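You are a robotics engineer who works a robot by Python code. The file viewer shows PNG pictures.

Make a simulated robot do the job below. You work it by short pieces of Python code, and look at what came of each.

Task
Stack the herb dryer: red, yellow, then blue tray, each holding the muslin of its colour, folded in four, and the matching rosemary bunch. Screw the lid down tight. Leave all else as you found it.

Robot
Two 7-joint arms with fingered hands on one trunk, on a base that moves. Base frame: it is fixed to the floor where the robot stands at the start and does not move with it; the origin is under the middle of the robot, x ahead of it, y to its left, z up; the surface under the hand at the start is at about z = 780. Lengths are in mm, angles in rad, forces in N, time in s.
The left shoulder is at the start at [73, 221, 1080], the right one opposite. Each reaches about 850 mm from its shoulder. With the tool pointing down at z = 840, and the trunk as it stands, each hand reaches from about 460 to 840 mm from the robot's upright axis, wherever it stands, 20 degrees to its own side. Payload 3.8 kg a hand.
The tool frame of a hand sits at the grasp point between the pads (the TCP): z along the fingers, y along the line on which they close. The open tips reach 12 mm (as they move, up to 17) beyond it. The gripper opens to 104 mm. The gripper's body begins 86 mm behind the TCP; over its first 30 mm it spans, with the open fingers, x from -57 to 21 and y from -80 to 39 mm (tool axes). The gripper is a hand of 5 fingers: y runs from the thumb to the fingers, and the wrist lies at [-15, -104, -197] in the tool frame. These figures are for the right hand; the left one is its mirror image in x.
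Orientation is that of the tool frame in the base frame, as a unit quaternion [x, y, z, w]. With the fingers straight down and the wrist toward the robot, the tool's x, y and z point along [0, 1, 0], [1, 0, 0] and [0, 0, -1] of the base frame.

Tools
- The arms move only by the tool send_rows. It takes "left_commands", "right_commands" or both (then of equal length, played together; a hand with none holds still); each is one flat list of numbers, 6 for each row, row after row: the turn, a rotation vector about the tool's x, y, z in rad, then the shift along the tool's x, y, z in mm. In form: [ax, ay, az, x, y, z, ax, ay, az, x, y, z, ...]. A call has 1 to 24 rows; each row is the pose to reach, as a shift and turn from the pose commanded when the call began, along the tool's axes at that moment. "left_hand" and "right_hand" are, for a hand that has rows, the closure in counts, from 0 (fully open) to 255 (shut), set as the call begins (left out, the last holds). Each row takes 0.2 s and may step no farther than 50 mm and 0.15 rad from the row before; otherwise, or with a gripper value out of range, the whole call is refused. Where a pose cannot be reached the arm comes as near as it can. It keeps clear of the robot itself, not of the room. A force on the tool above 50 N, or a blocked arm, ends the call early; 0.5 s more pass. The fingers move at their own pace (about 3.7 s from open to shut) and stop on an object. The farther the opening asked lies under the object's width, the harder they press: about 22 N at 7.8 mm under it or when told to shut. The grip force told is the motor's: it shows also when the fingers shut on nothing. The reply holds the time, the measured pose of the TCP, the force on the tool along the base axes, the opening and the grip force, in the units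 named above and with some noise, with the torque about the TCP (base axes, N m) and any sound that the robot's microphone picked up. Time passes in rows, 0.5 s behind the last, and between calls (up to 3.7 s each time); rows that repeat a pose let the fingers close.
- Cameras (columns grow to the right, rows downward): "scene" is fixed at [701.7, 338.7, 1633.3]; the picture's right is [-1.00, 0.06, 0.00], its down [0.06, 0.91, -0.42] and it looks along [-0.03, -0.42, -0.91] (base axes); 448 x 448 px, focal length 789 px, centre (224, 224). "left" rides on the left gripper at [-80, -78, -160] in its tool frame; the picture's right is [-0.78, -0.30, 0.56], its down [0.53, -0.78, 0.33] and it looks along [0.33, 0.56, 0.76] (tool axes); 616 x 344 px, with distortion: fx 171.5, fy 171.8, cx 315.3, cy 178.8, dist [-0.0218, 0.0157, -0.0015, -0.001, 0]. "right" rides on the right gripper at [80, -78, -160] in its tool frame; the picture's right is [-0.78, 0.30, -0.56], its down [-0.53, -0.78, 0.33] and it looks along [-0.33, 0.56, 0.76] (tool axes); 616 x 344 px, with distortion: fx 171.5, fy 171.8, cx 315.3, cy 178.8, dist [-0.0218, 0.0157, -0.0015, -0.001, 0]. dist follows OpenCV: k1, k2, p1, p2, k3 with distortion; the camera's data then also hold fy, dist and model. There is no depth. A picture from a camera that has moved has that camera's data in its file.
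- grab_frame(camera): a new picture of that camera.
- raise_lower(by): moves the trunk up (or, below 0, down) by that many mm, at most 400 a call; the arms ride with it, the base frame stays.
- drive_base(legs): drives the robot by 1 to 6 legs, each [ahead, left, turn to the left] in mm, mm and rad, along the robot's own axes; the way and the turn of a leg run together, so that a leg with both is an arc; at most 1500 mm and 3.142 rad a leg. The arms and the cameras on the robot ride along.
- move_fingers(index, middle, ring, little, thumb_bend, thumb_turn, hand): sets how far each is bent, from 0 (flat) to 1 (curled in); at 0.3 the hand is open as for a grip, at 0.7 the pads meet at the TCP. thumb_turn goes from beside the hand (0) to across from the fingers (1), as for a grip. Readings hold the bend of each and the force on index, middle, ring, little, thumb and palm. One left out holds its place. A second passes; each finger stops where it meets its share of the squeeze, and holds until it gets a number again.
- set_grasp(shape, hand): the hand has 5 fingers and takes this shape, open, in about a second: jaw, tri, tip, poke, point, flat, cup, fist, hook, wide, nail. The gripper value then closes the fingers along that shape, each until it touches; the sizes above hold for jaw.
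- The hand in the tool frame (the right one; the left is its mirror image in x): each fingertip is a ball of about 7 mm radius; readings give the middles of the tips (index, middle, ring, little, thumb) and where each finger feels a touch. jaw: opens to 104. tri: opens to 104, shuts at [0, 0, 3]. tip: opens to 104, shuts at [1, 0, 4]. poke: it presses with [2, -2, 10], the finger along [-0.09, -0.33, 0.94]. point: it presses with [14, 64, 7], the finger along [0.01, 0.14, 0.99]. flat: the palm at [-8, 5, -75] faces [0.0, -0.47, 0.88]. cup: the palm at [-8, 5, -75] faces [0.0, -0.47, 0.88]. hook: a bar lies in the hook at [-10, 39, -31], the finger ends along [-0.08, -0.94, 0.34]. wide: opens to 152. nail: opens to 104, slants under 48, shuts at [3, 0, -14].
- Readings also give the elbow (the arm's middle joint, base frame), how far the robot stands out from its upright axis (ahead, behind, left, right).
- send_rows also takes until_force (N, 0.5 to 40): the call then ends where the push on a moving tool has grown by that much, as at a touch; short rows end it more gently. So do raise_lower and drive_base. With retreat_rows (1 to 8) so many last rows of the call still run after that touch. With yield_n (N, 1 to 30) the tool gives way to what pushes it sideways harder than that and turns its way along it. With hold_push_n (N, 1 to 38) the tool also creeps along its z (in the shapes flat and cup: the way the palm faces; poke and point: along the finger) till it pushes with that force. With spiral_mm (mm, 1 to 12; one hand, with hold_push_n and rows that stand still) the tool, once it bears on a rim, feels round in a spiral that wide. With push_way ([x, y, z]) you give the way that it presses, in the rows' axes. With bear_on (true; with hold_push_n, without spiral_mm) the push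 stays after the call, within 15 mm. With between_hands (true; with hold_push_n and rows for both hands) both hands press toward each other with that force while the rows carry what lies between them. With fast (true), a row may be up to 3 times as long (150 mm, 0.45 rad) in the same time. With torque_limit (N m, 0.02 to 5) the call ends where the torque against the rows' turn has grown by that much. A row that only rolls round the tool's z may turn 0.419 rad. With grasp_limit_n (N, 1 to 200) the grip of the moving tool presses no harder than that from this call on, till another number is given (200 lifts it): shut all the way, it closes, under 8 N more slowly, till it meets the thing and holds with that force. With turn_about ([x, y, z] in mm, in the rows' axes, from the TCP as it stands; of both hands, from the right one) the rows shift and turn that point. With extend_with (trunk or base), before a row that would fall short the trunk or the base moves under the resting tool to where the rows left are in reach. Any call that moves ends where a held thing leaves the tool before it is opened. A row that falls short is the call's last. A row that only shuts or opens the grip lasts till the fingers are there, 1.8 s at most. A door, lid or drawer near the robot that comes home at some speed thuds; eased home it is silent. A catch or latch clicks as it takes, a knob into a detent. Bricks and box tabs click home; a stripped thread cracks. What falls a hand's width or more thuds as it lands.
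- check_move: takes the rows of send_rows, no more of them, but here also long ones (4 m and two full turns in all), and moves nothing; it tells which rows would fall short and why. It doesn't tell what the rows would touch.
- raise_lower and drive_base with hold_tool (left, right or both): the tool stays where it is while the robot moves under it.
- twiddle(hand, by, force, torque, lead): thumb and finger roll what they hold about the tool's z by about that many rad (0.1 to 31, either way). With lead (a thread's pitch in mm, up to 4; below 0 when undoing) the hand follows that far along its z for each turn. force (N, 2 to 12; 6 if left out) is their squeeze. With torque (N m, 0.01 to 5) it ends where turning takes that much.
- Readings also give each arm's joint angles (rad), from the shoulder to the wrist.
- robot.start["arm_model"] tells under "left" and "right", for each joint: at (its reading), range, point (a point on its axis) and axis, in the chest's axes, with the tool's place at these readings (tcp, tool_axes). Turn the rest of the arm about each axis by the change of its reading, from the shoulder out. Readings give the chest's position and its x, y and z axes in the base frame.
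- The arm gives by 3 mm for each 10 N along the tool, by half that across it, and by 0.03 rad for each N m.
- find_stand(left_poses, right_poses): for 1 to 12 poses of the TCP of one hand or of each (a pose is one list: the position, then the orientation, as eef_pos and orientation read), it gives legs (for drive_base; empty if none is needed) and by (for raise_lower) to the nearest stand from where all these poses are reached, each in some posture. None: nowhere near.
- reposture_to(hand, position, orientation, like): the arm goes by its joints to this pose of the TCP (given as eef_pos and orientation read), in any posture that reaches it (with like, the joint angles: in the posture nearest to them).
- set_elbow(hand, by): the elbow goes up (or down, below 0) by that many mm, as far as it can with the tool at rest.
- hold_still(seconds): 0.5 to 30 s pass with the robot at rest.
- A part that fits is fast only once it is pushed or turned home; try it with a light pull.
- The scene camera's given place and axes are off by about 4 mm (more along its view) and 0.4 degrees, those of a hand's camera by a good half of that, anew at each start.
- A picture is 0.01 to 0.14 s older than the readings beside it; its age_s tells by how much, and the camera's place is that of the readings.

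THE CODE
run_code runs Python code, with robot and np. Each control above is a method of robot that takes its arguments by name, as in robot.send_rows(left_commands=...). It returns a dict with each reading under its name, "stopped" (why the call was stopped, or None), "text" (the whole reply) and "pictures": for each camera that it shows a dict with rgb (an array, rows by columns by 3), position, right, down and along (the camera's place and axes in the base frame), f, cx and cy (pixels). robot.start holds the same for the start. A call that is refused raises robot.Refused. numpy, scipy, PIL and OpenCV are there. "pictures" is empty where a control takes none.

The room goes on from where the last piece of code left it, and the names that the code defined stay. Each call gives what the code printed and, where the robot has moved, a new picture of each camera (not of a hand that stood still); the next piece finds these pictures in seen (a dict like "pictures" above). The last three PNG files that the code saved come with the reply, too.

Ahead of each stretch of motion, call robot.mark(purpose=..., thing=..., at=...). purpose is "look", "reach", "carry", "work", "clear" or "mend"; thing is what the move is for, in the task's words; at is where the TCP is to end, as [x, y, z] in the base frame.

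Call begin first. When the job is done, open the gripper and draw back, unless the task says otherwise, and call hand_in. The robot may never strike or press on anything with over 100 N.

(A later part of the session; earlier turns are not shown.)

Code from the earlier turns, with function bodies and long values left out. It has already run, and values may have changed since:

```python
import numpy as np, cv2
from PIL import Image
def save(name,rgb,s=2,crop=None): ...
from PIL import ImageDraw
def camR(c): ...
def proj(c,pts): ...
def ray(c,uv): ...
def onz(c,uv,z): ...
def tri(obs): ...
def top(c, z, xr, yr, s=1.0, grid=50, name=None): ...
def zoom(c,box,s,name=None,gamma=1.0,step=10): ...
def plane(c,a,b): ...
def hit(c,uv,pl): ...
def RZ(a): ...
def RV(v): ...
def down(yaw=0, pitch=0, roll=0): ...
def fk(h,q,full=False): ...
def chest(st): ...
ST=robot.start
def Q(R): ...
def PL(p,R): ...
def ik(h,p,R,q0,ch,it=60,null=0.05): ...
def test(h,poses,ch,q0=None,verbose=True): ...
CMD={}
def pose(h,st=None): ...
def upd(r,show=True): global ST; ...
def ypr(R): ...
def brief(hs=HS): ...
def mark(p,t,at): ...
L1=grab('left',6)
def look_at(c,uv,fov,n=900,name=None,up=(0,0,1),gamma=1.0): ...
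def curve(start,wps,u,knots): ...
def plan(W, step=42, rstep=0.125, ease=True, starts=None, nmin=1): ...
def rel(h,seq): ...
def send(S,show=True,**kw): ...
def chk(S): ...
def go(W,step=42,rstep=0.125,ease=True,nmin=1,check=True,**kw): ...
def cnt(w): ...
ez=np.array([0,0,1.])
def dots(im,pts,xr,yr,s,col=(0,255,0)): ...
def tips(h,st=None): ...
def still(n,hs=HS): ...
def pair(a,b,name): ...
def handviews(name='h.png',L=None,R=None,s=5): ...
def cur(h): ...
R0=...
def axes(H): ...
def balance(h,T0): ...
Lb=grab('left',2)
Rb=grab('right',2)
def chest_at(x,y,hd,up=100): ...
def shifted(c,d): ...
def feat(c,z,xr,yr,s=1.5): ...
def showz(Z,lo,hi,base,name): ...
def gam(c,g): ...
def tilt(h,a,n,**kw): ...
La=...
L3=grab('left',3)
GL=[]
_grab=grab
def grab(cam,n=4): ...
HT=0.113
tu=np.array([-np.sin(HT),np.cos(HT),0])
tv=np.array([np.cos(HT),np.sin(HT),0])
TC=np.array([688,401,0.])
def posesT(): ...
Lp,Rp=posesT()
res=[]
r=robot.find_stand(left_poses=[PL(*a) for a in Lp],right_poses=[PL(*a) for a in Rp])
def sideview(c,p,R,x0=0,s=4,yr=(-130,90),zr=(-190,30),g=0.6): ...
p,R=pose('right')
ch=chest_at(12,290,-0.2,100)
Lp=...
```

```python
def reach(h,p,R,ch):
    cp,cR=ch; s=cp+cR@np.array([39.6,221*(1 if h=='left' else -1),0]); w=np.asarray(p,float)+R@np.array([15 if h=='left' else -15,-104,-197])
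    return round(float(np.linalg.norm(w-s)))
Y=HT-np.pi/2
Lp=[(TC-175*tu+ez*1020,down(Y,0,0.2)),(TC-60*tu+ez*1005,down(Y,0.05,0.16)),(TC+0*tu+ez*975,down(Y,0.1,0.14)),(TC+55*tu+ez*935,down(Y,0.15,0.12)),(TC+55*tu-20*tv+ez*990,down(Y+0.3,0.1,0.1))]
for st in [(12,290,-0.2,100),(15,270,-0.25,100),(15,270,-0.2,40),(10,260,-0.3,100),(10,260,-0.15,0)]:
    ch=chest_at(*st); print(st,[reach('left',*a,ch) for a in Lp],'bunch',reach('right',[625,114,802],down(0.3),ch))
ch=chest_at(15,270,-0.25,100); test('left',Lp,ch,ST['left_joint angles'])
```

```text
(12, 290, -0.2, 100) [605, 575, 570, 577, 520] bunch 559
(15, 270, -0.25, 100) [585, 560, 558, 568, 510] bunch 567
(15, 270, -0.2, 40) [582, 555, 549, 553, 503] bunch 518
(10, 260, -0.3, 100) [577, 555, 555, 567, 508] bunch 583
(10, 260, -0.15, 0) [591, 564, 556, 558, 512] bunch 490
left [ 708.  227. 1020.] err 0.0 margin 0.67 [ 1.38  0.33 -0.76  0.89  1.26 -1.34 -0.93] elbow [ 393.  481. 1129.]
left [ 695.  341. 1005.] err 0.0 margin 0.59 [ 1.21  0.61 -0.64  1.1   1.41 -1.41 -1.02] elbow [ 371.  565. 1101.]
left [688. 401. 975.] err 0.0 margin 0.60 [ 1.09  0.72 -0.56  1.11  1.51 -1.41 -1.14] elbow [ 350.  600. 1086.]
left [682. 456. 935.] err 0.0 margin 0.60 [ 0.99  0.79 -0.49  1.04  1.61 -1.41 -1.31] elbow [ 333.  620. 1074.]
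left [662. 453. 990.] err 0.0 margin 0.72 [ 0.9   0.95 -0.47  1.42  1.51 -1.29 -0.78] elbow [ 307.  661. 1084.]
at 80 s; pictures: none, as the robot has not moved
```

```python
def drive_to(x,y,hd,**kw):
    x0,y0,h0=ST['robot x, y, heading']; th=hd-h0; d=RZ(-h0)[:2,:2]@np.array([x-x0,y-y0])
    if abs(th)>1e-4:
        V=np.array([[np.sin(th)/th,-(1-np.cos(th))/th],[(1-np.cos(th))/th,np.sin(th)/th]]); d=np.linalg.solve(V,d)
    r=robot.drive_base(legs=[[float(d[0]),float(d[1]),float(th)]],**kw); upd(r); CMD.clear(); return r
mark('carry','red muslin',TC+55*tu+ez*938)
drive_to(12,270,-0.25)
L4=grab('left',4); R4=grab('right',4); S4=grab('scene',2)
```

```text
t 82.7 stopped: None base [15.4, 270.0, -0.262]
  l [475.2 124.6 965. ] [-1.856 -0.005  0.003] F [0.0, 0.0, -0.1] T [0.0, 0.0, 0.0] w 3.2 g 22.1 [0.0, 0.0, 0.1, 0.0, 0.0, 0.0] el [363.0, 489.0, 1051.2]
  r [441.6 -17.1 878.8] [ 0.092  0.098 -0.   ] F [-0.6, 0.2, 0.2] T [-0.02, -0.07, -0.03] w 31.7 g 0.0 [0.0, 0.0, 0.0, 0.1, 0.1, 0.0] el [34.1, -201.9, 1037.9]
at 84 s; pictures: scene, right, left
```

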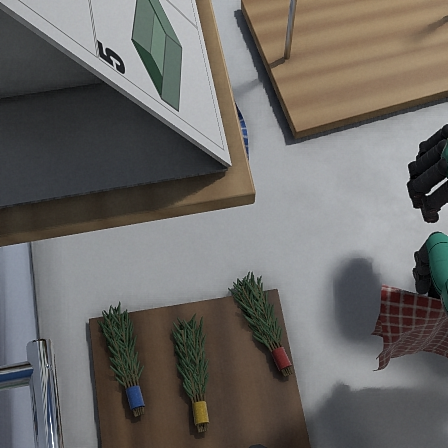

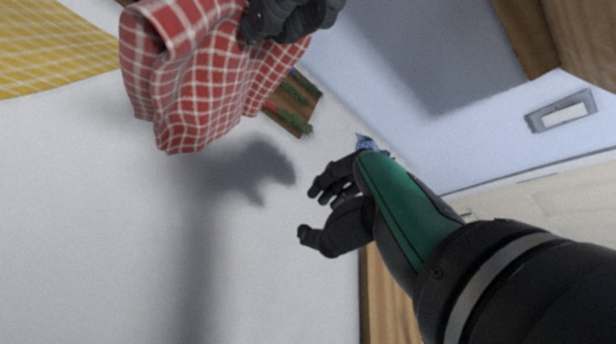

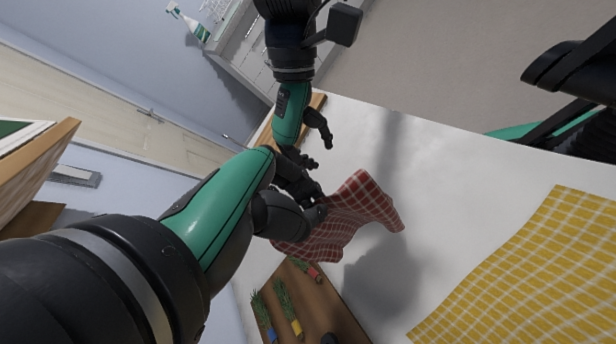

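```python
print('yellow corner',onz(L4,(406,338),779).round(1),'before',onz(L1,(407.8,146.5),779).round(1))
print('board corner',onz(R4,(299,138),793).round(1),'before',onz(R0,(197.5,137),793).round(1))
V0=-7*tv
P0=(TC-175*tu+V0+ez*1020,down(Y,0,0.18))
go({'left':[(np.array([560,175,1005.]),down(Y-0.2,0,0.1)),P0]},step=24)
L5=grab('left',3); R5=grab('right',3)
```

```text
yellow corner [545.6 272.5 779. ] before [547.7 259.6 779. ]
Traceback (most recent call last):
  File "code46", line 3, in <module>
    print('board corner',onz(R4,(299,138),793).round(1),'before',onz(R0,(197.5,137),793).round(1))
                                                                 ~~~^^^^^^^^^^^^^^^^^^^^
  File "code2", line 27, in onz
    d=ray(c,uv); p=np.asarray(c['position'],float); return p+d*(z-p[2])/d[2]
  File "code2", line 18, in ray
    xd=(u-c['cx'])/c['f']; yd=(v-c['cy'])/c.get('fy',c['f']); x,y=xd,yd
          ~^^^^^^
IndexError: only integers, slices (`:`), ellipsis (`...`), numpy.newaxis (`None`) and integer or boolean arrays are valid indices
at 84 s; pictures: none, as the robot has not moved
```

```python
V0=-7*tv
P0=(TC-175*tu+V0+ez*1020,down(Y,0,0.18))
go({'left':[(np.array([560,175,1005.]),down(Y-0.2,0,0.1)),P0]},step=24)
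L5=grab('left',3); R5=grab('right',3)
def traypts(C,hd,z):
    u=np.array([-np.sin(hd),np.cos(hd),0]); v=np.array([np.cos(hd),np.sin(hd),0]); C=np.array([C[0],C[1],z],float)
    return [[C+a*u*r+b*v*r for a,b in((1,1),(1,-1),(-1,-1),(-1,1),(1,1))] for r in (98,88)]+[[C+s*(u*a)+v*b for a,b in((98,25),(131,25),(131,-25),(98,-25))] for s in(1,-1)]
def overlay(c,polys,s=2.5,col=(0,255,0),name=None,g=0.8,box=None):
    box=box or (0,0,c['rgb'].shape[1],c['rgb'].shape[0])
    im=zoom(c,box,s,None,g,20); d=ImageDraw.Draw(im)
    for pl in polys:
        pl=np.array(pl,float); pp=np.concatenate([np.linspace(pl[i],pl[i+1],12) for i in range(len(pl)-1)]); uv=proj(c,pp)
        uv=uv[np.isfinite(uv).all(1)&(np.abs(uv)<2000).all(1)]
        if len(uv)>1: d.line([((u-box[0]+0.5)*s,(v-box[1]+0.5)*s) for u,v in uv],fill=col,width=1)
    if name: im.save(name)
    return im
overlay(L5,traypts(TC,HT,938),name='l.png'); overlay(R5,traypts(TC,HT,938),name='r.png')
```

```text
check: every row is in reach
t 87.2 stopped: None base [15.3, 269.9, -0.262]
  l [ 700.7  228.  1020.2] [-1.461  0.002  0.178] F [0.1, -0.1, 0.1] T [0.01, 0.02, -0.02] w 3.2 g 22.4 [0.0, 0.0, 0.0, 0.1, 0.0, 0.1] el [391.8, 482.9, 1126.0]
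  >> left joints allow a turn about the tool's z of: [0.349, -2.618]
at 88 s; pictures: scene, left, l.png, r.png
```

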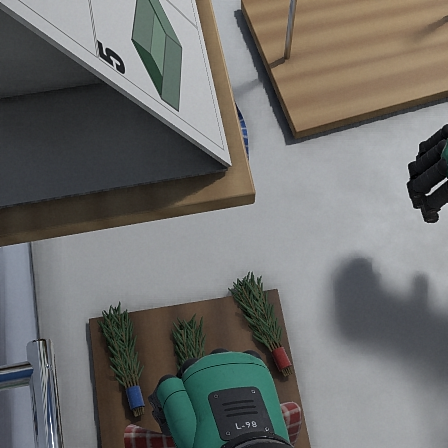

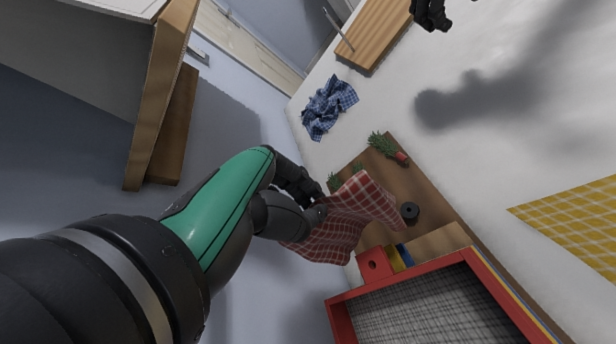

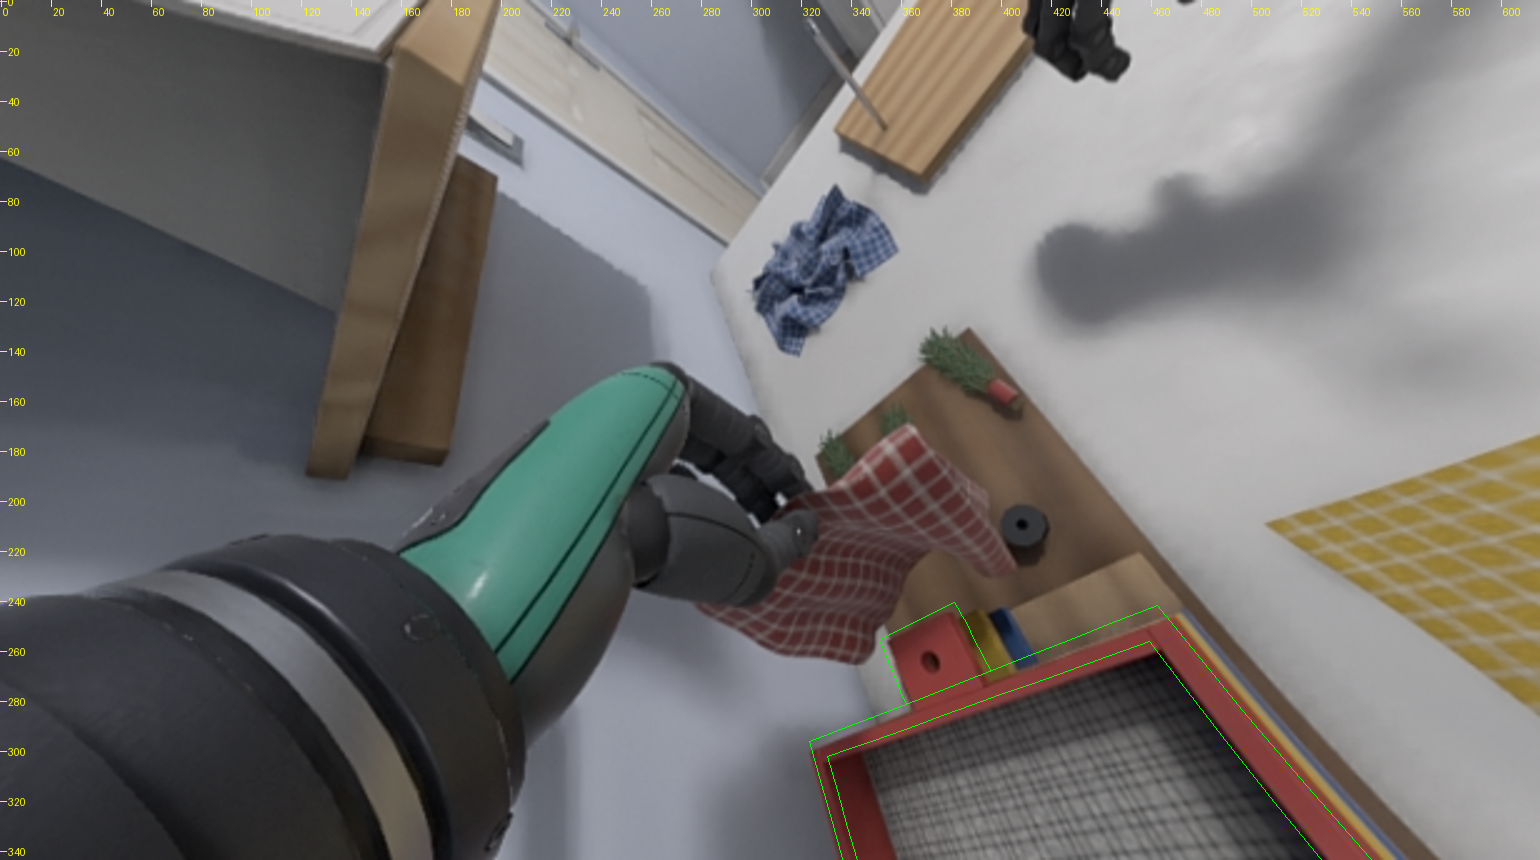

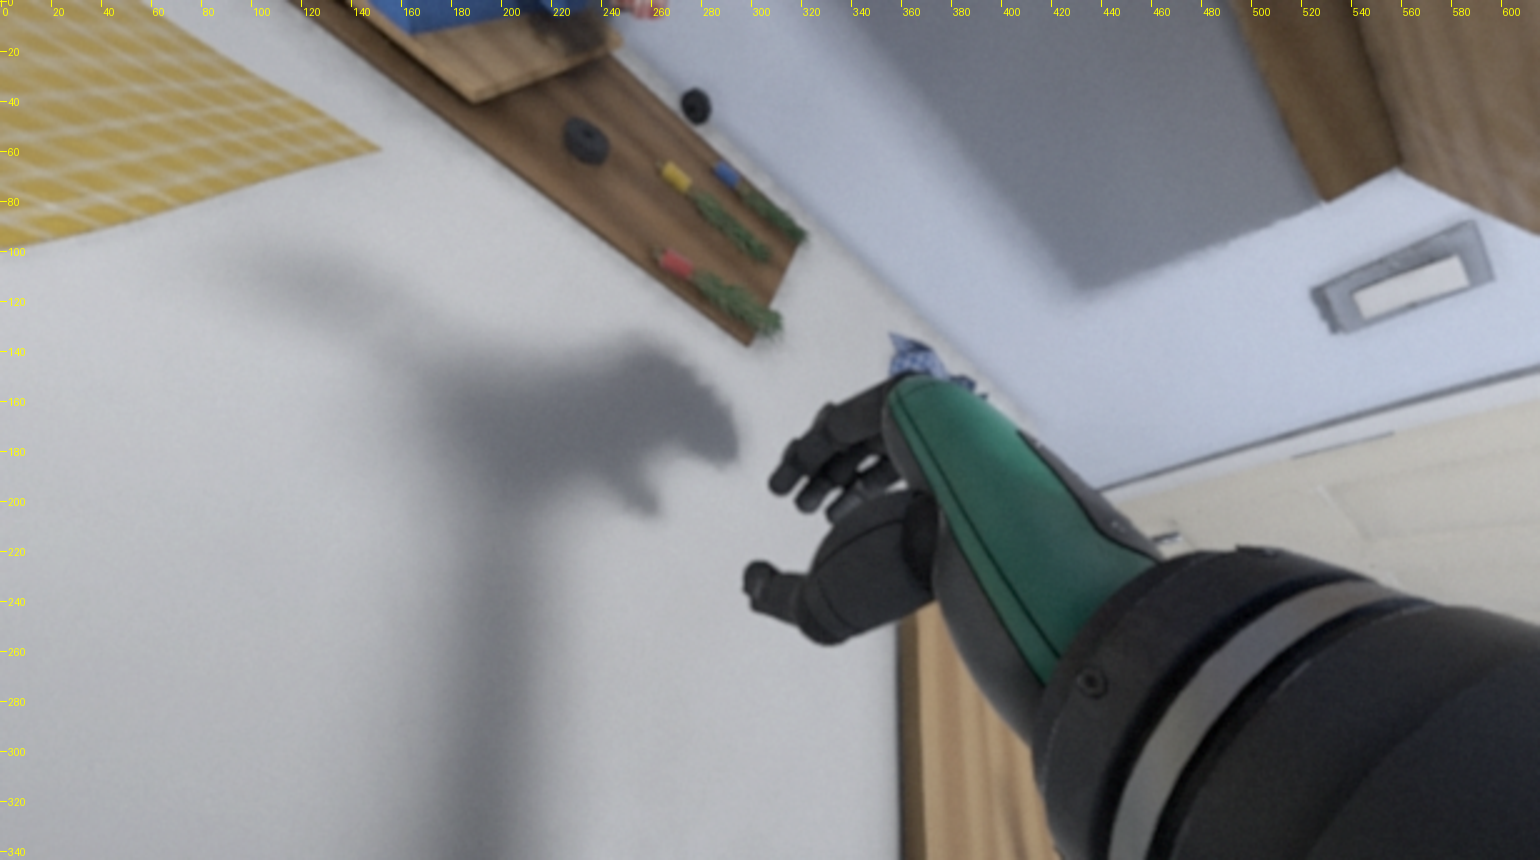

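```python
zoom(L5,(270,160,500,344),6,'l.png',0.7)
for z in (934,938,942):
    a=onz(L5,(324.5,301),z); b=onz(L5,(470,245.7),z); h=onz(L5,(371.5,263.6),z); print(z,a.round(1),b.round(1),np.linalg.norm(a-b).round(1),h.round(1))
p,R=pose('left')
for uv in [(364,170),(278,242)]:
    q=hit(L5,uv,(R[:,1],R[:,1]@p)); print(uv,((q-TC)@tv).round(),((q-TC)@tu).round(),q[2].round())
for uv in [(405,229),(345,265)]:
    q=onz(L5,uv,890); print(uv,((q-TC)@tv).round(),((q-TC)@tu).round())
S=grab('scene',1)
for uv in [(125,432),(298,405)]:
    q=onz(S,uv,1020); print(uv,((q-TC)@tv).round(),((q-TC)@tu).round())
```

```text
934 [800.1 321.3 934. ] [598.5 297.4 934. ] 203.1 [704.4 289.9 934. ]
938 [796.4 320.8 938. ] [598.2 297.3 938. ] 199.5 [702.3 290.  938. ]
942 [792.6 320.3 942. ] [598.  297.2 942. ] 196.0 [700.2 290.  942. ]
(364, 170) -79.0 -173.0 1032.0
(278, 242) 75.0 -174.0 1019.0
(405, 229) -45.0 -138.0
(345, 265) 75.0 -129.0
(125, 432) 62.0 -185.0
(298, 405) -73.0 -181.0
at 88 s; pictures: l.png
```

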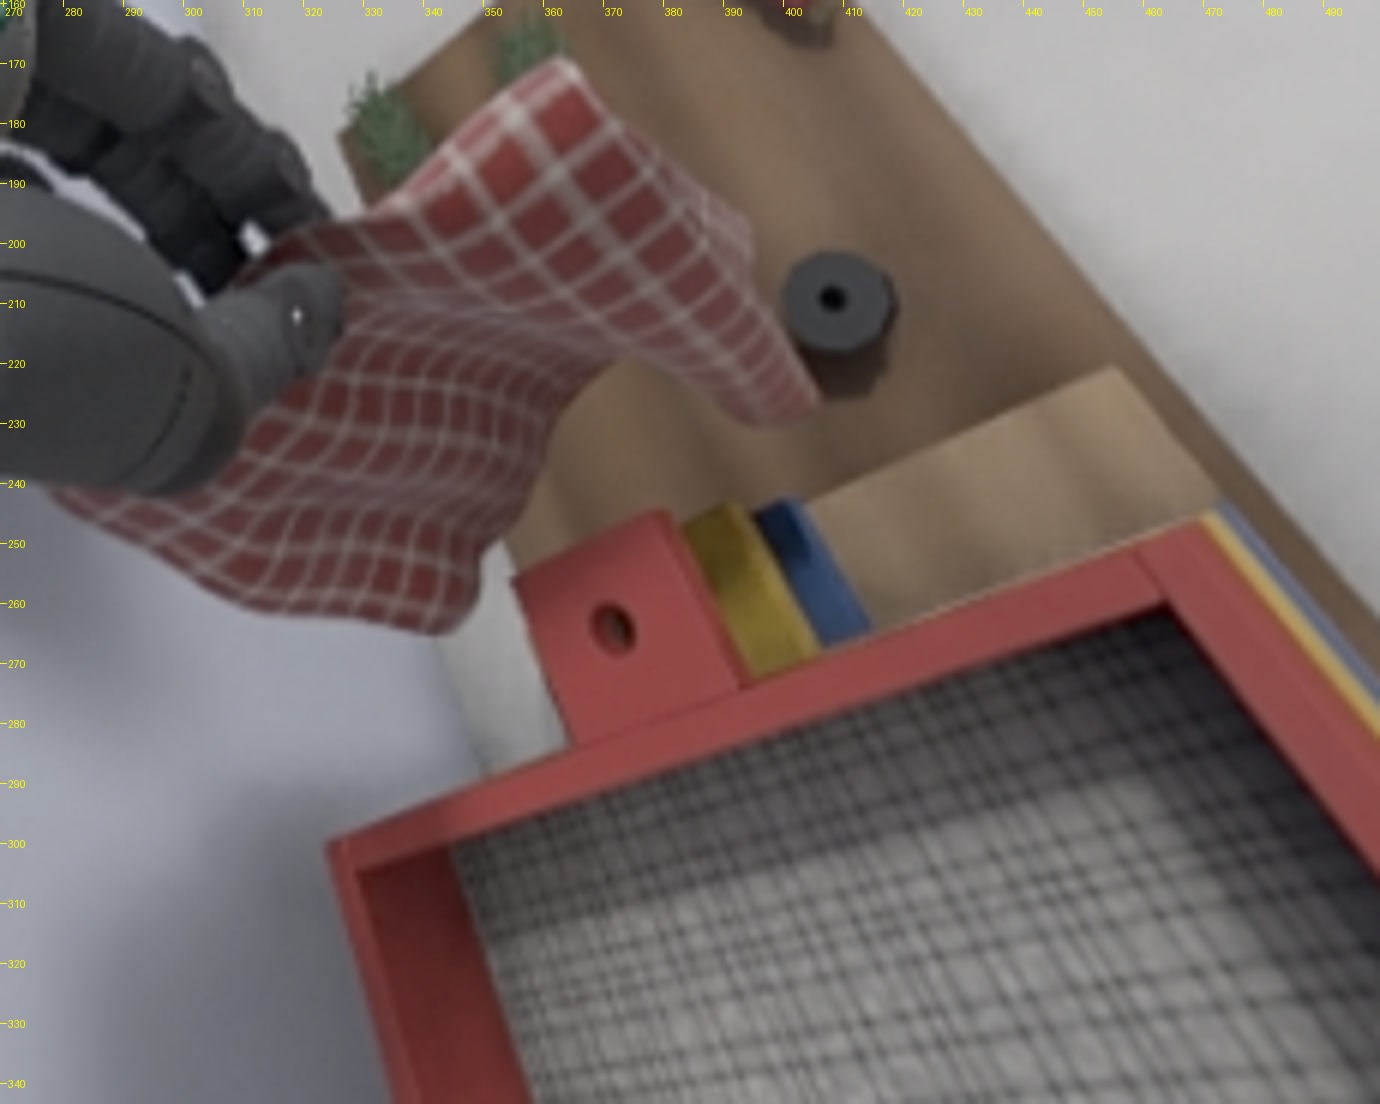

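```python
TC=np.array([686,407,0.]); HT=0.117; tv,tu=axes(HT); Y=HT-np.pi/2; V0=-4*tv
S=grab('scene',2)
bR=onz(S,(281,357.5),799); tipR=onz(S,(247,280),799); d=tipR-bR; yawR=np.arctan2(d[1],d[0])+np.pi/2; print(bR,yawR)
pr,Rr=pose('right'); pre=np.array([bR[0],bR[1],850.])
W={'left':[(TC-100*tu+V0+ez*1016,down(Y,0.03,0.16)),(TC-40*tu+V0+ez*998,down(Y,0.08,0.13)),(TC+15*tu+V0+ez*968,down(Y,0.13,0.1)),(TC+56*tu+V0+ez*932,down(Y,0.18,0.08))],
   'right':[(pr+(pre-pr)*t+ez*hh,down(0.09+(yawR-0.09)*t,0.1*(1-t))) for t,hh in((0.25,8),(0.55,14),(0.82,12),(1,0))]}
mark('carry','red muslin',W['left'][-1][0])
go(W,step=20,right_hand=cnt(36))
L5=grab('left',3); R5=grab('right',3)
overlay(L5,traypts(TC,HT,938),box=(200,80,500,344),s=4.5,name='l.png')
```

```text
[625.79850826 114.95889592 799.        ] 0.31625096755240123
check: every row is in reach
t 91.0 stopped: None base [15.3, 269.9, -0.262]
  l [674.4 461.6 931.8] [-1.449  0.18   0.082] F [0.1, -0.3, 0.3] T [0.06, 0.02, -0.01] w 3.1 g 22.2 [0.0, 0.0, 0.0, 0.0, 0.0, 0.1] el [330.0, 620.0, 1071.9]
  r [626.2 114.7 850.4] [0.314 0.002 0.001] F [0.2, 0.0, 0.5] T [-0.02, 0.04, 0.01] w 36.4 g 0.1 [0.0, 0.0, 0.0, 0.0, 0.0, 0.1] el [223.1, -48.2, 1035.0]
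  >> left joints allow a turn about the tool's z of: [0.524, -3.84]
  >> right joints allow a turn about the tool's z of: [1.396, -0.698]
at 91 s; pictures: scene, right, left, l.png
```

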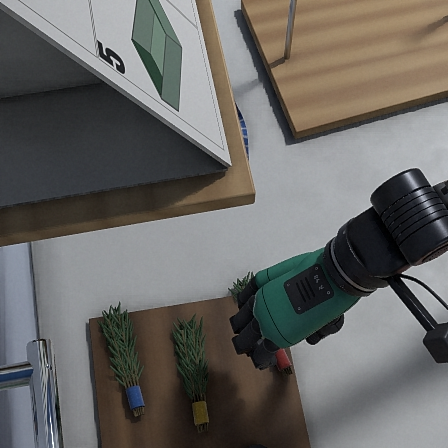

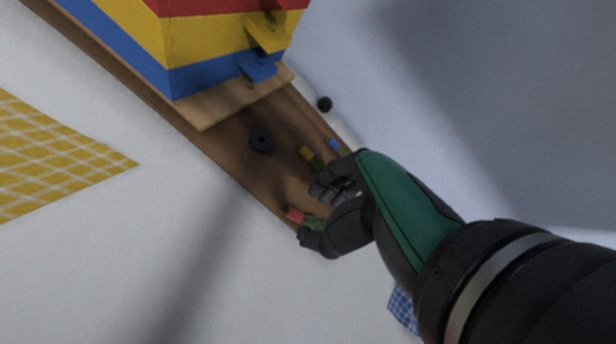

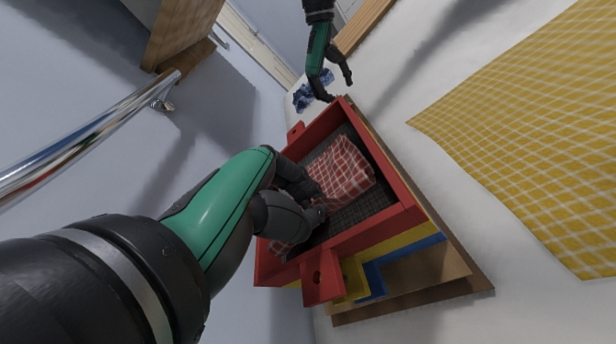

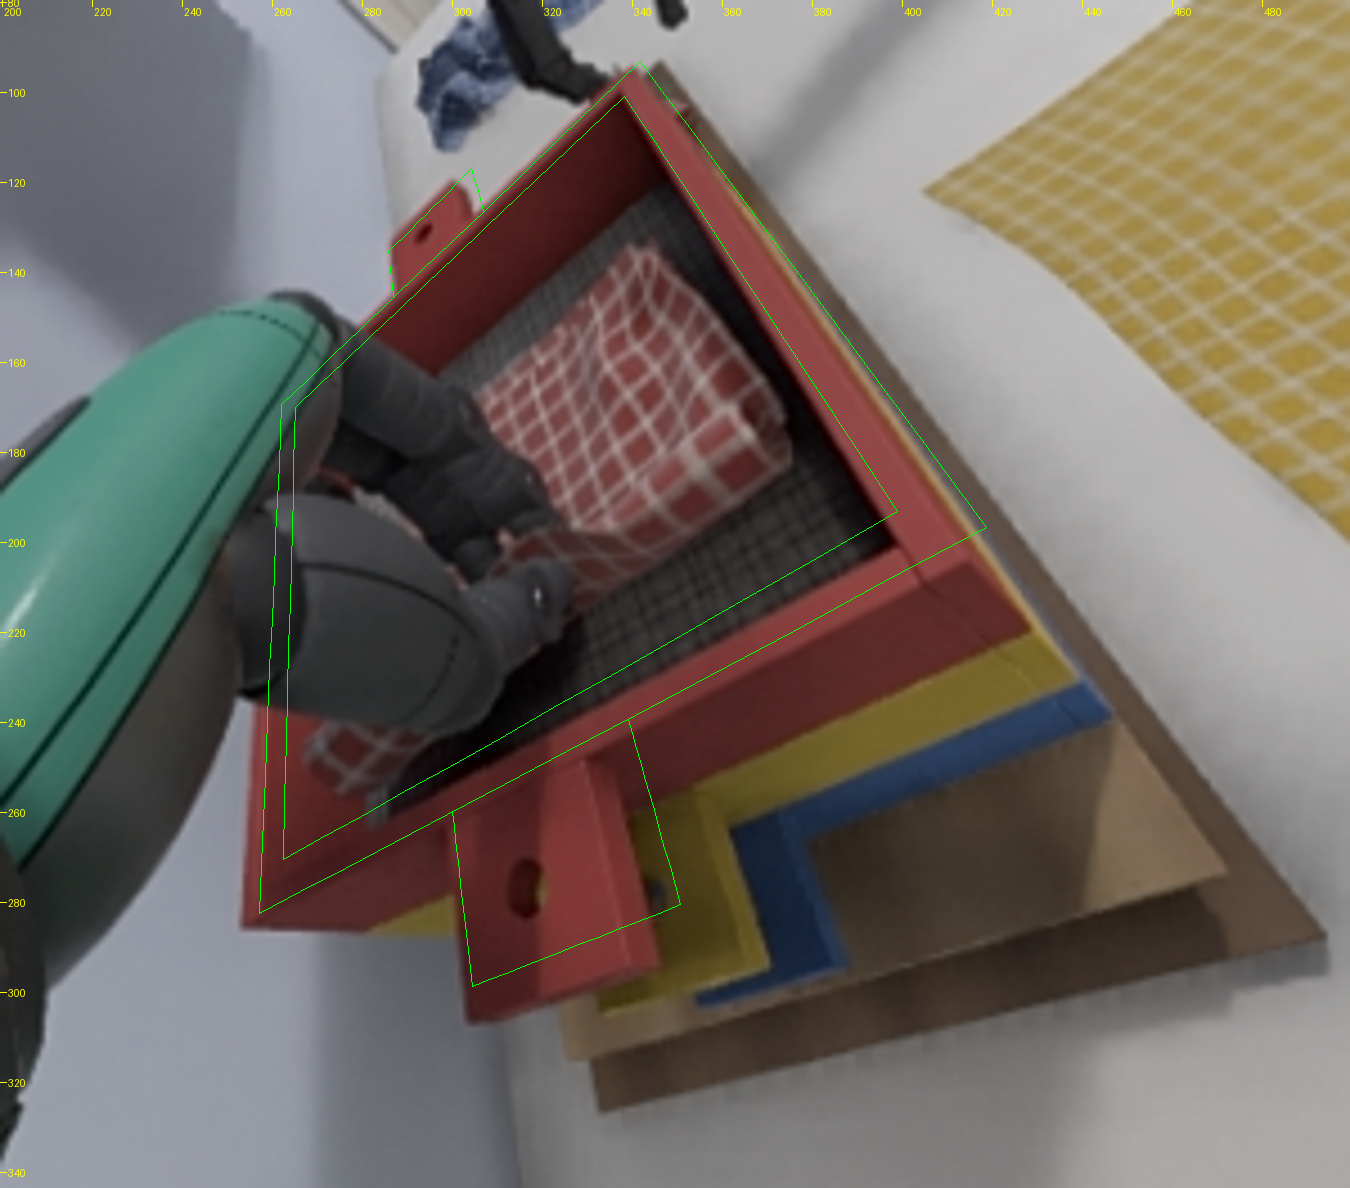

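```python
print(tri([(R5,(295.5,214.5)),(R4,(270.3,105.3))]),onz(R5,(295.5,214.5),801))
b=onz(R5,(295.5,214.5),801); ax_,ay_=axes(yawR)
gR=b+2*ay_; gR[2]=808
pl,Rl=pose('left'); pr,Rr=pose('right')
mark('reach','red rosemary bunch',gR)
go({'left':[(pl+2*tu-8*ez,Rl)],'right':[((pr+gR)/2,down(yawR))]},step=14,check=False)
go({'left':[(pose('left')[0],Rl)],'right':[(gR,down(yawR))]},step=9,nmin=3,check=False,left_hand=cnt(24))
L6=grab('left',2); R6=grab('right',3)
handviews('h.png',L6,R6)
```

```text
(array([631. , 114.1, 803.5]), array([0.2, 0.2])) [632.42504941 113.29169121 801.        ]
t 92.0 stopped: None base [15.3, 269.9, -0.262]
  l [674.6 463.3 923.9] [-1.449  0.178  0.082] F [0.4, -0.1, 0.2] T [0.05, 0.05, -0.04] w 3.1 g 22.4 [0.1, 0.0, 0.0, 0.0, 0.0, 0.0] el [329.0, 619.1, 1069.9]
  r [628.6 115.1 828.4] [0.314 0.002 0.001] F [-0.2, 0.4, 0.1] T [-0.05, -0.02, -0.02] w 36.4 g 0.0 [0.1, 0.0, 0.0, 0.0, 0.1, 0.1] el [223.1, -40.1, 1031.1]
  >> left joints allow a turn about the tool's z of: [0.524, -3.84]
  >> right joints allow a turn about the tool's z of: [1.396, -0.698]
t 93.2 stopped: None base [15.3, 269.9, -0.262]
  l [674.5 462.8 924.1] [-1.451  0.176  0.082] F [0.4, -1.0, 1.0] T [0.08, 0.03, -0.02] w 26.1 g 0.1 [0.0, 0.1, 0.0, 0.0, 1.1, 0.0] el [329.0, 619.1, 1069.9]
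  r [631.9 115.3 808.7] [ 0.319  0.001 -0.002] F [-0.4, 0.5, 0.5] T [-0.08, -0.03, -0.04] w 36.4 g 0.1 [0.0, 0.0, 0.1, 0.1, 0.0, 0.0] el [224.1, -32.1, 1028.7]
  >> left joints allow a turn about the tool's z of: [0.524, -3.84]
  >> right joints allow a turn about the tool's z of: [1.222, -0.524]
at 93 s; pictures: scene, right, left, h.png
```

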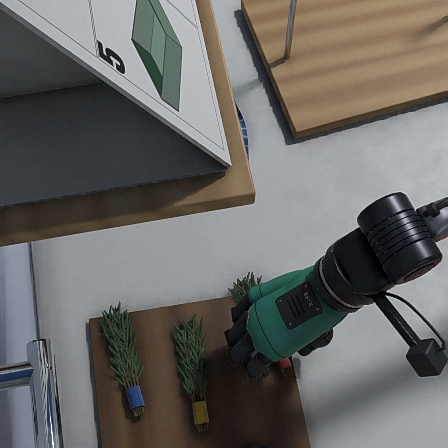

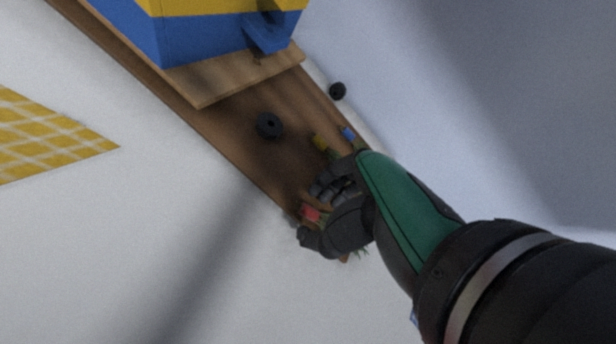

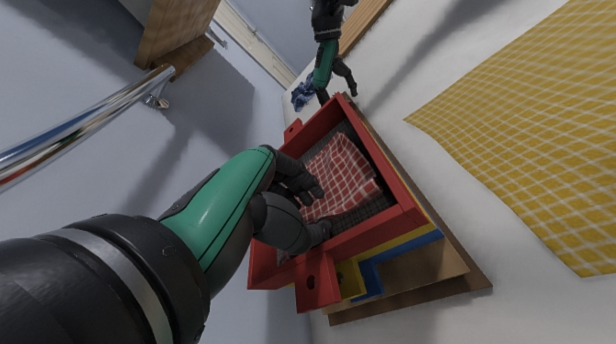

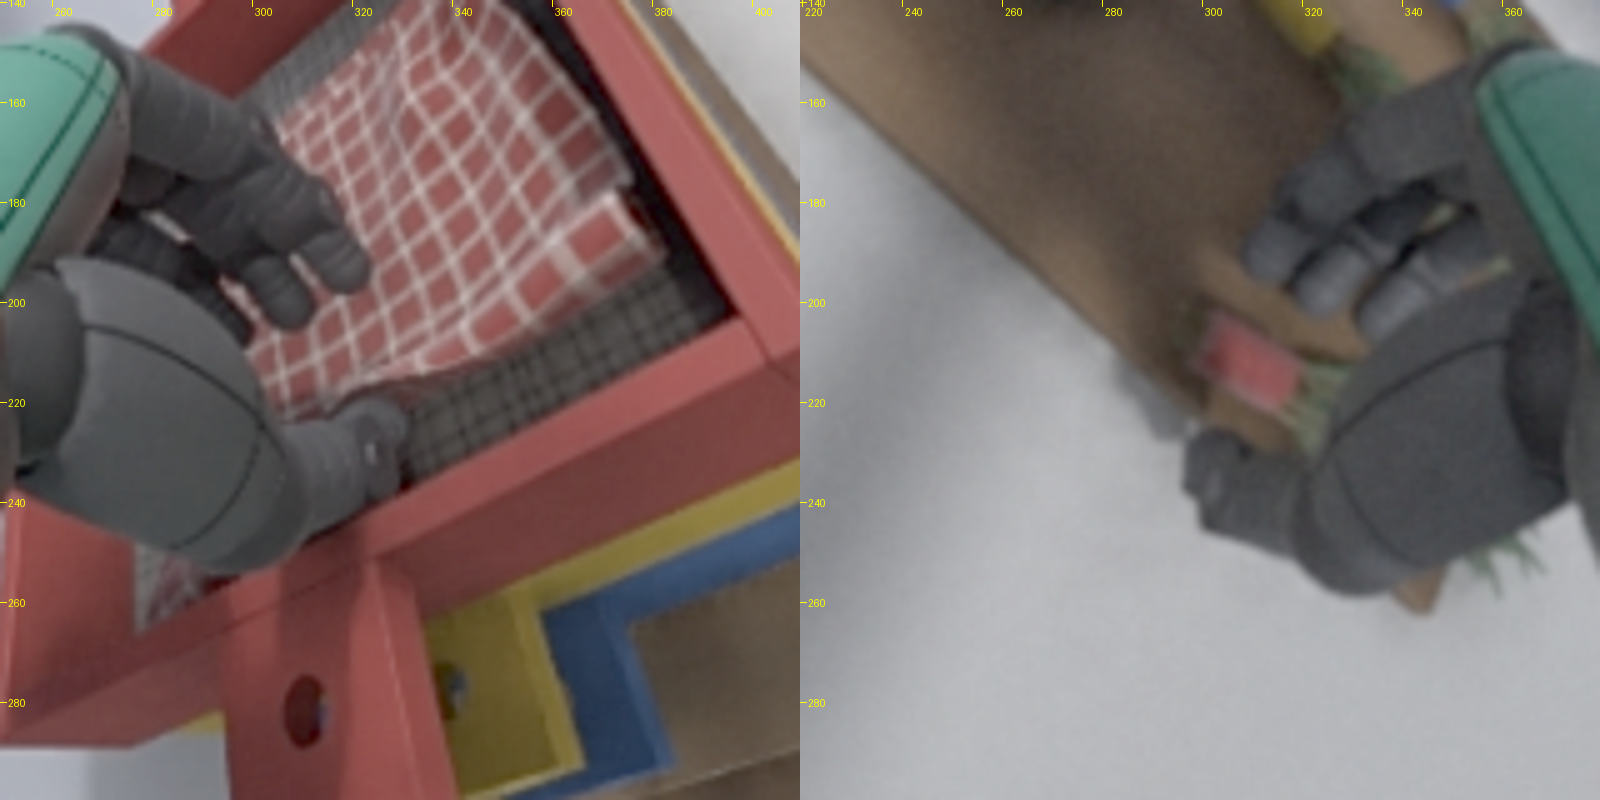

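```python
pl,Rl=pose('left'); pr,Rr=pose('right'); pr2=pr-[0,0,2.0]
mark('clear','red muslin',TC-100*tv+70*tu+ez*1005)
W={'left':[(pl-7*tu+28*ez,Rl),(pl-15*tv+60*ez,down(Y+0.25,0.15,0.05)),(TC-100*tv+70*tu+ez*1005,down(Y+0.85,0.15))],'right':[(pr2,Rr)]*3}
S_=plan({'left':W['left']},step=24); n=len(S_['left']); S_['right']=[(pr2,Rr)]*n
send(S_,right_hand=255,grasp_limit_n=10)
print(ST['right_fingertips'])
L6=grab('left',4); R6=grab('right',3)
pair(look_at(L6,TC+ez*905,0.95,800,gamma=0.7)['rgb'],zoom(R6,(220,140,380,300),5,None,0.6,20),'h.png')
```

```text
t 95.3 stopped: None base [15.3, 269.9, -0.262]
  l [ 577.9  465.6 1005. ] [-0.599  0.153 -0.002] F [0.1, -0.3, 0.2] T [0.05, 0.04, -0.01] w 26.9 g 0.0 [0.1, 0.0, 0.1, 0.0, 0.1, 0.0] el [210.0, 746.9, 1184.0]
  r [631.9 115.  807.1] [ 0.319  0.001 -0.002] F [0.1, 0.3, 2.5] T [-0.01, 0.02, 0.01] w 7.7 g 10.3 [5.4, 2.5, 1.1, 0.0, 9.2, 0.0] el [224.1, -30.9, 1028.0]
  >> left joints allow a turn about the tool's z of: [3.142, -2.793]
  >> right joints allow a turn about the tool's z of: [1.222, -0.524]
[[5.7, 11.3, 4.3], [-11.6, 8.4, 3.0], [-28.3, 7.0, -0.2], [-42.5, 6.2, -12.7], [0.6, -13.8, 3.3]]
at 95 s; pictures: scene, right, left, h.png
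```

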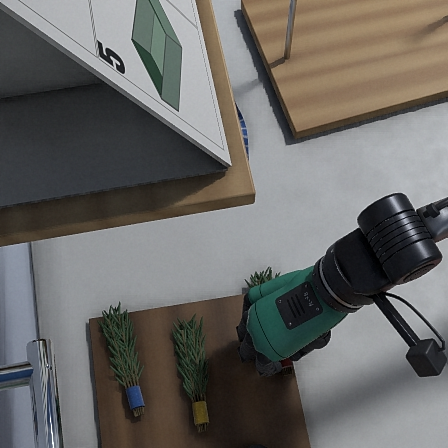

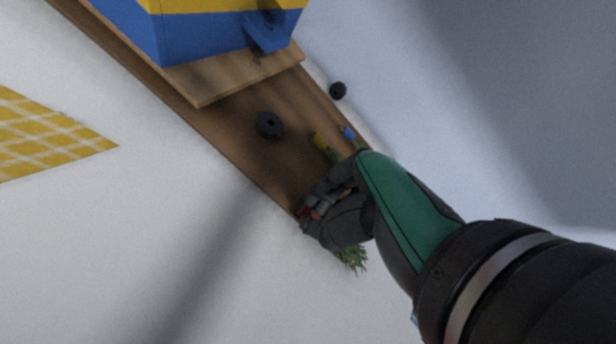

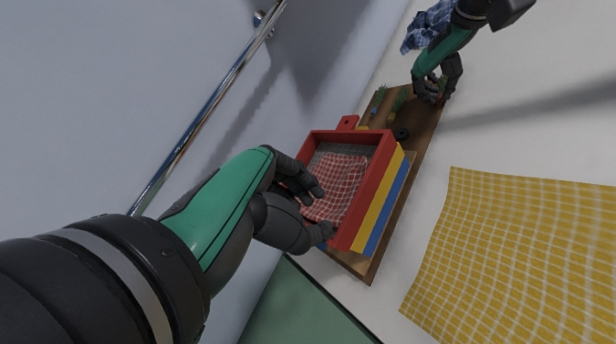

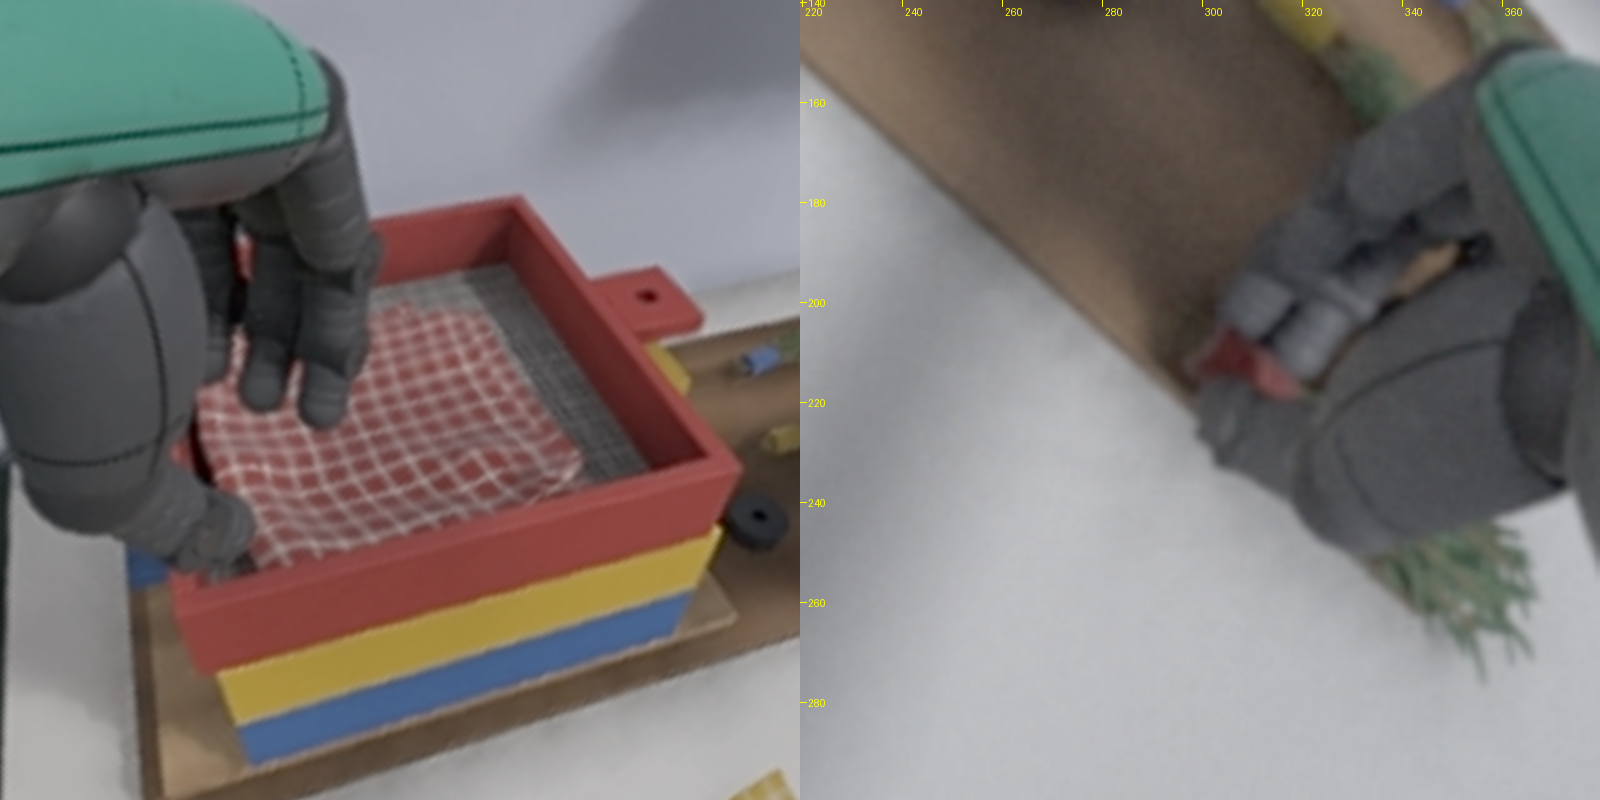

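```python
pr,Rr=pose('right')
mark('carry','red rosemary bunch',[656,436,928])
go({'right':[(pr+[-3,3,60],down(0.33,0.03)),(pr+[-12,22,183],down(0.4,0.15))]},step=30,check=False)
R6=grab('right',2)
if ST['right_grip_width']>4 and not ST['stopped']:
    drive_to(15,265,0.13)
L6=grab('left',3); R7=grab('right',3)
overlay(R7,traypts(TC,HT,941),name='r.png')
```

```text
t 96.3 stopped: stopped in row 4 (right hand): the held thing left the tool; the commanded pose is now the measured one base [15.3, 269.9, -0.262]
  r [628.5 118.7 875. ] [ 0.335  0.035 -0.005] F [-0.1, 0.3, -0.1] T [-0.03, -0.02, -0.01] w 0.0 g 2.7 [0.1, 0.0, 0.0, 0.0, 0.1, 0.0] el [223.9, -54.1, 1041.9]
  >> right joints allow a turn about the tool's z of: [1.571, -0.873]
  >> stopped in row 4 (right hand): the held thing left the tool; the commanded pose is now the measured one
at 96 s; pictures: scene, right, r.png
```

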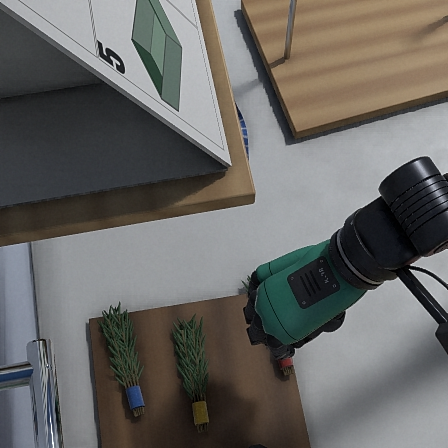

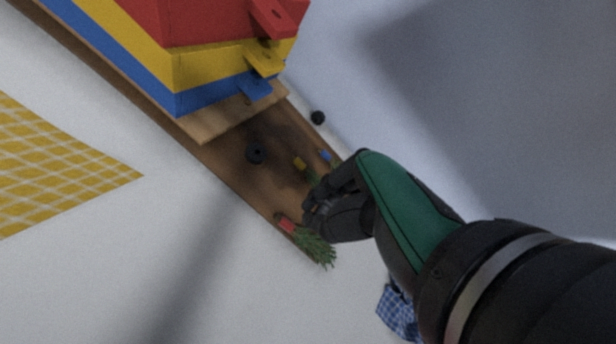

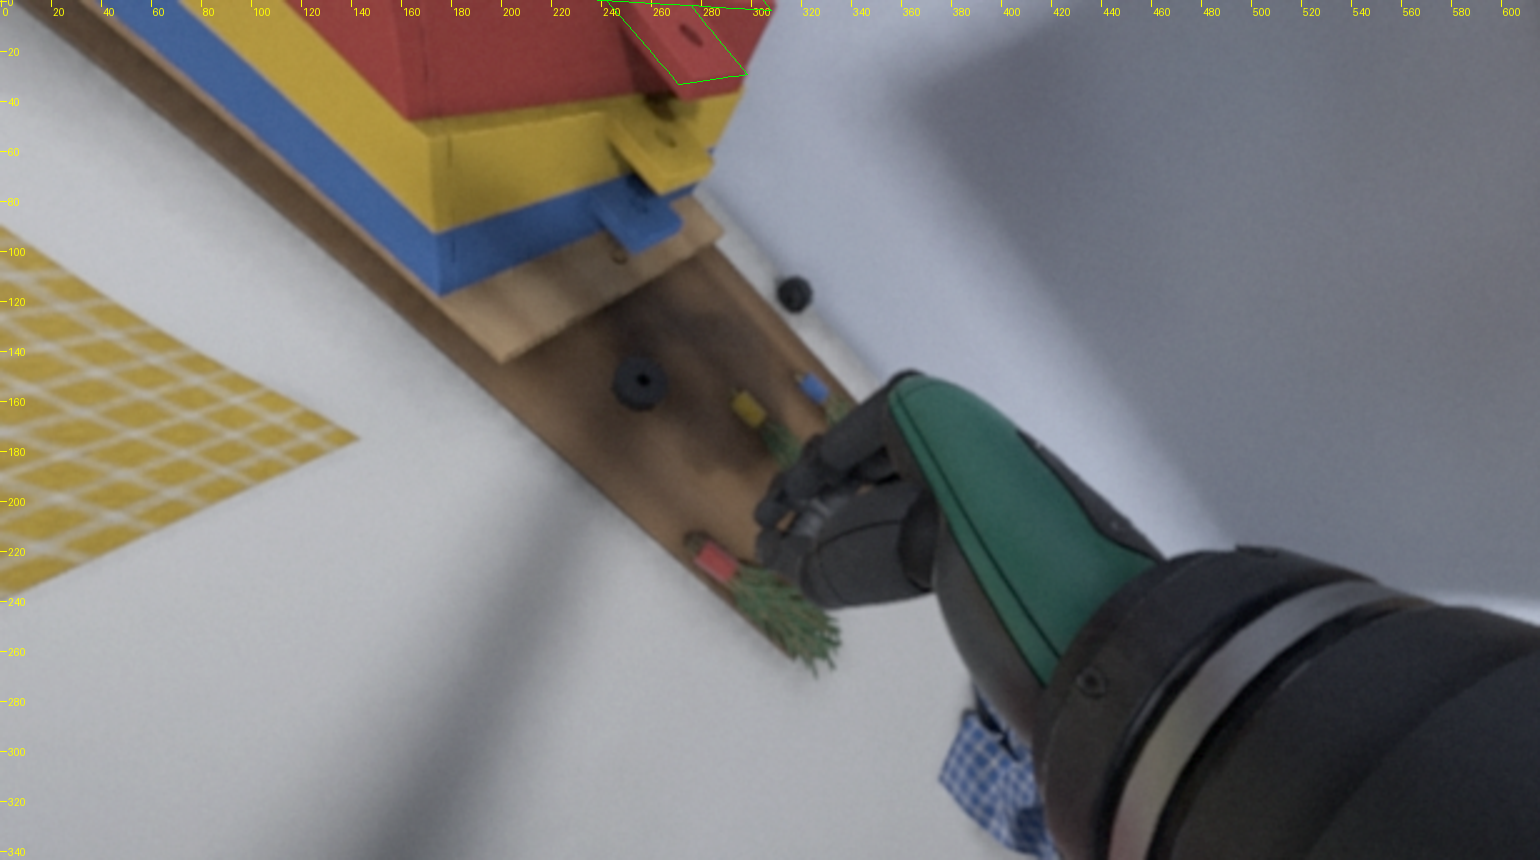

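```python
R7=grab('right',6); L6=grab('left',6); S=grab('scene',3)
pair(zoom(R7,(255,195,355,285),8,None,0.6),zoom(R5,(255,180,355,270),8,None,0.6),'r.png')
pair(zoom(R4,(240,80,330,150),9,None,0.6),zoom(S,(230,310,320,380),9,None,0.6),'s.png')
```

```text
at 96 s; pictures: r.png, s.png
```

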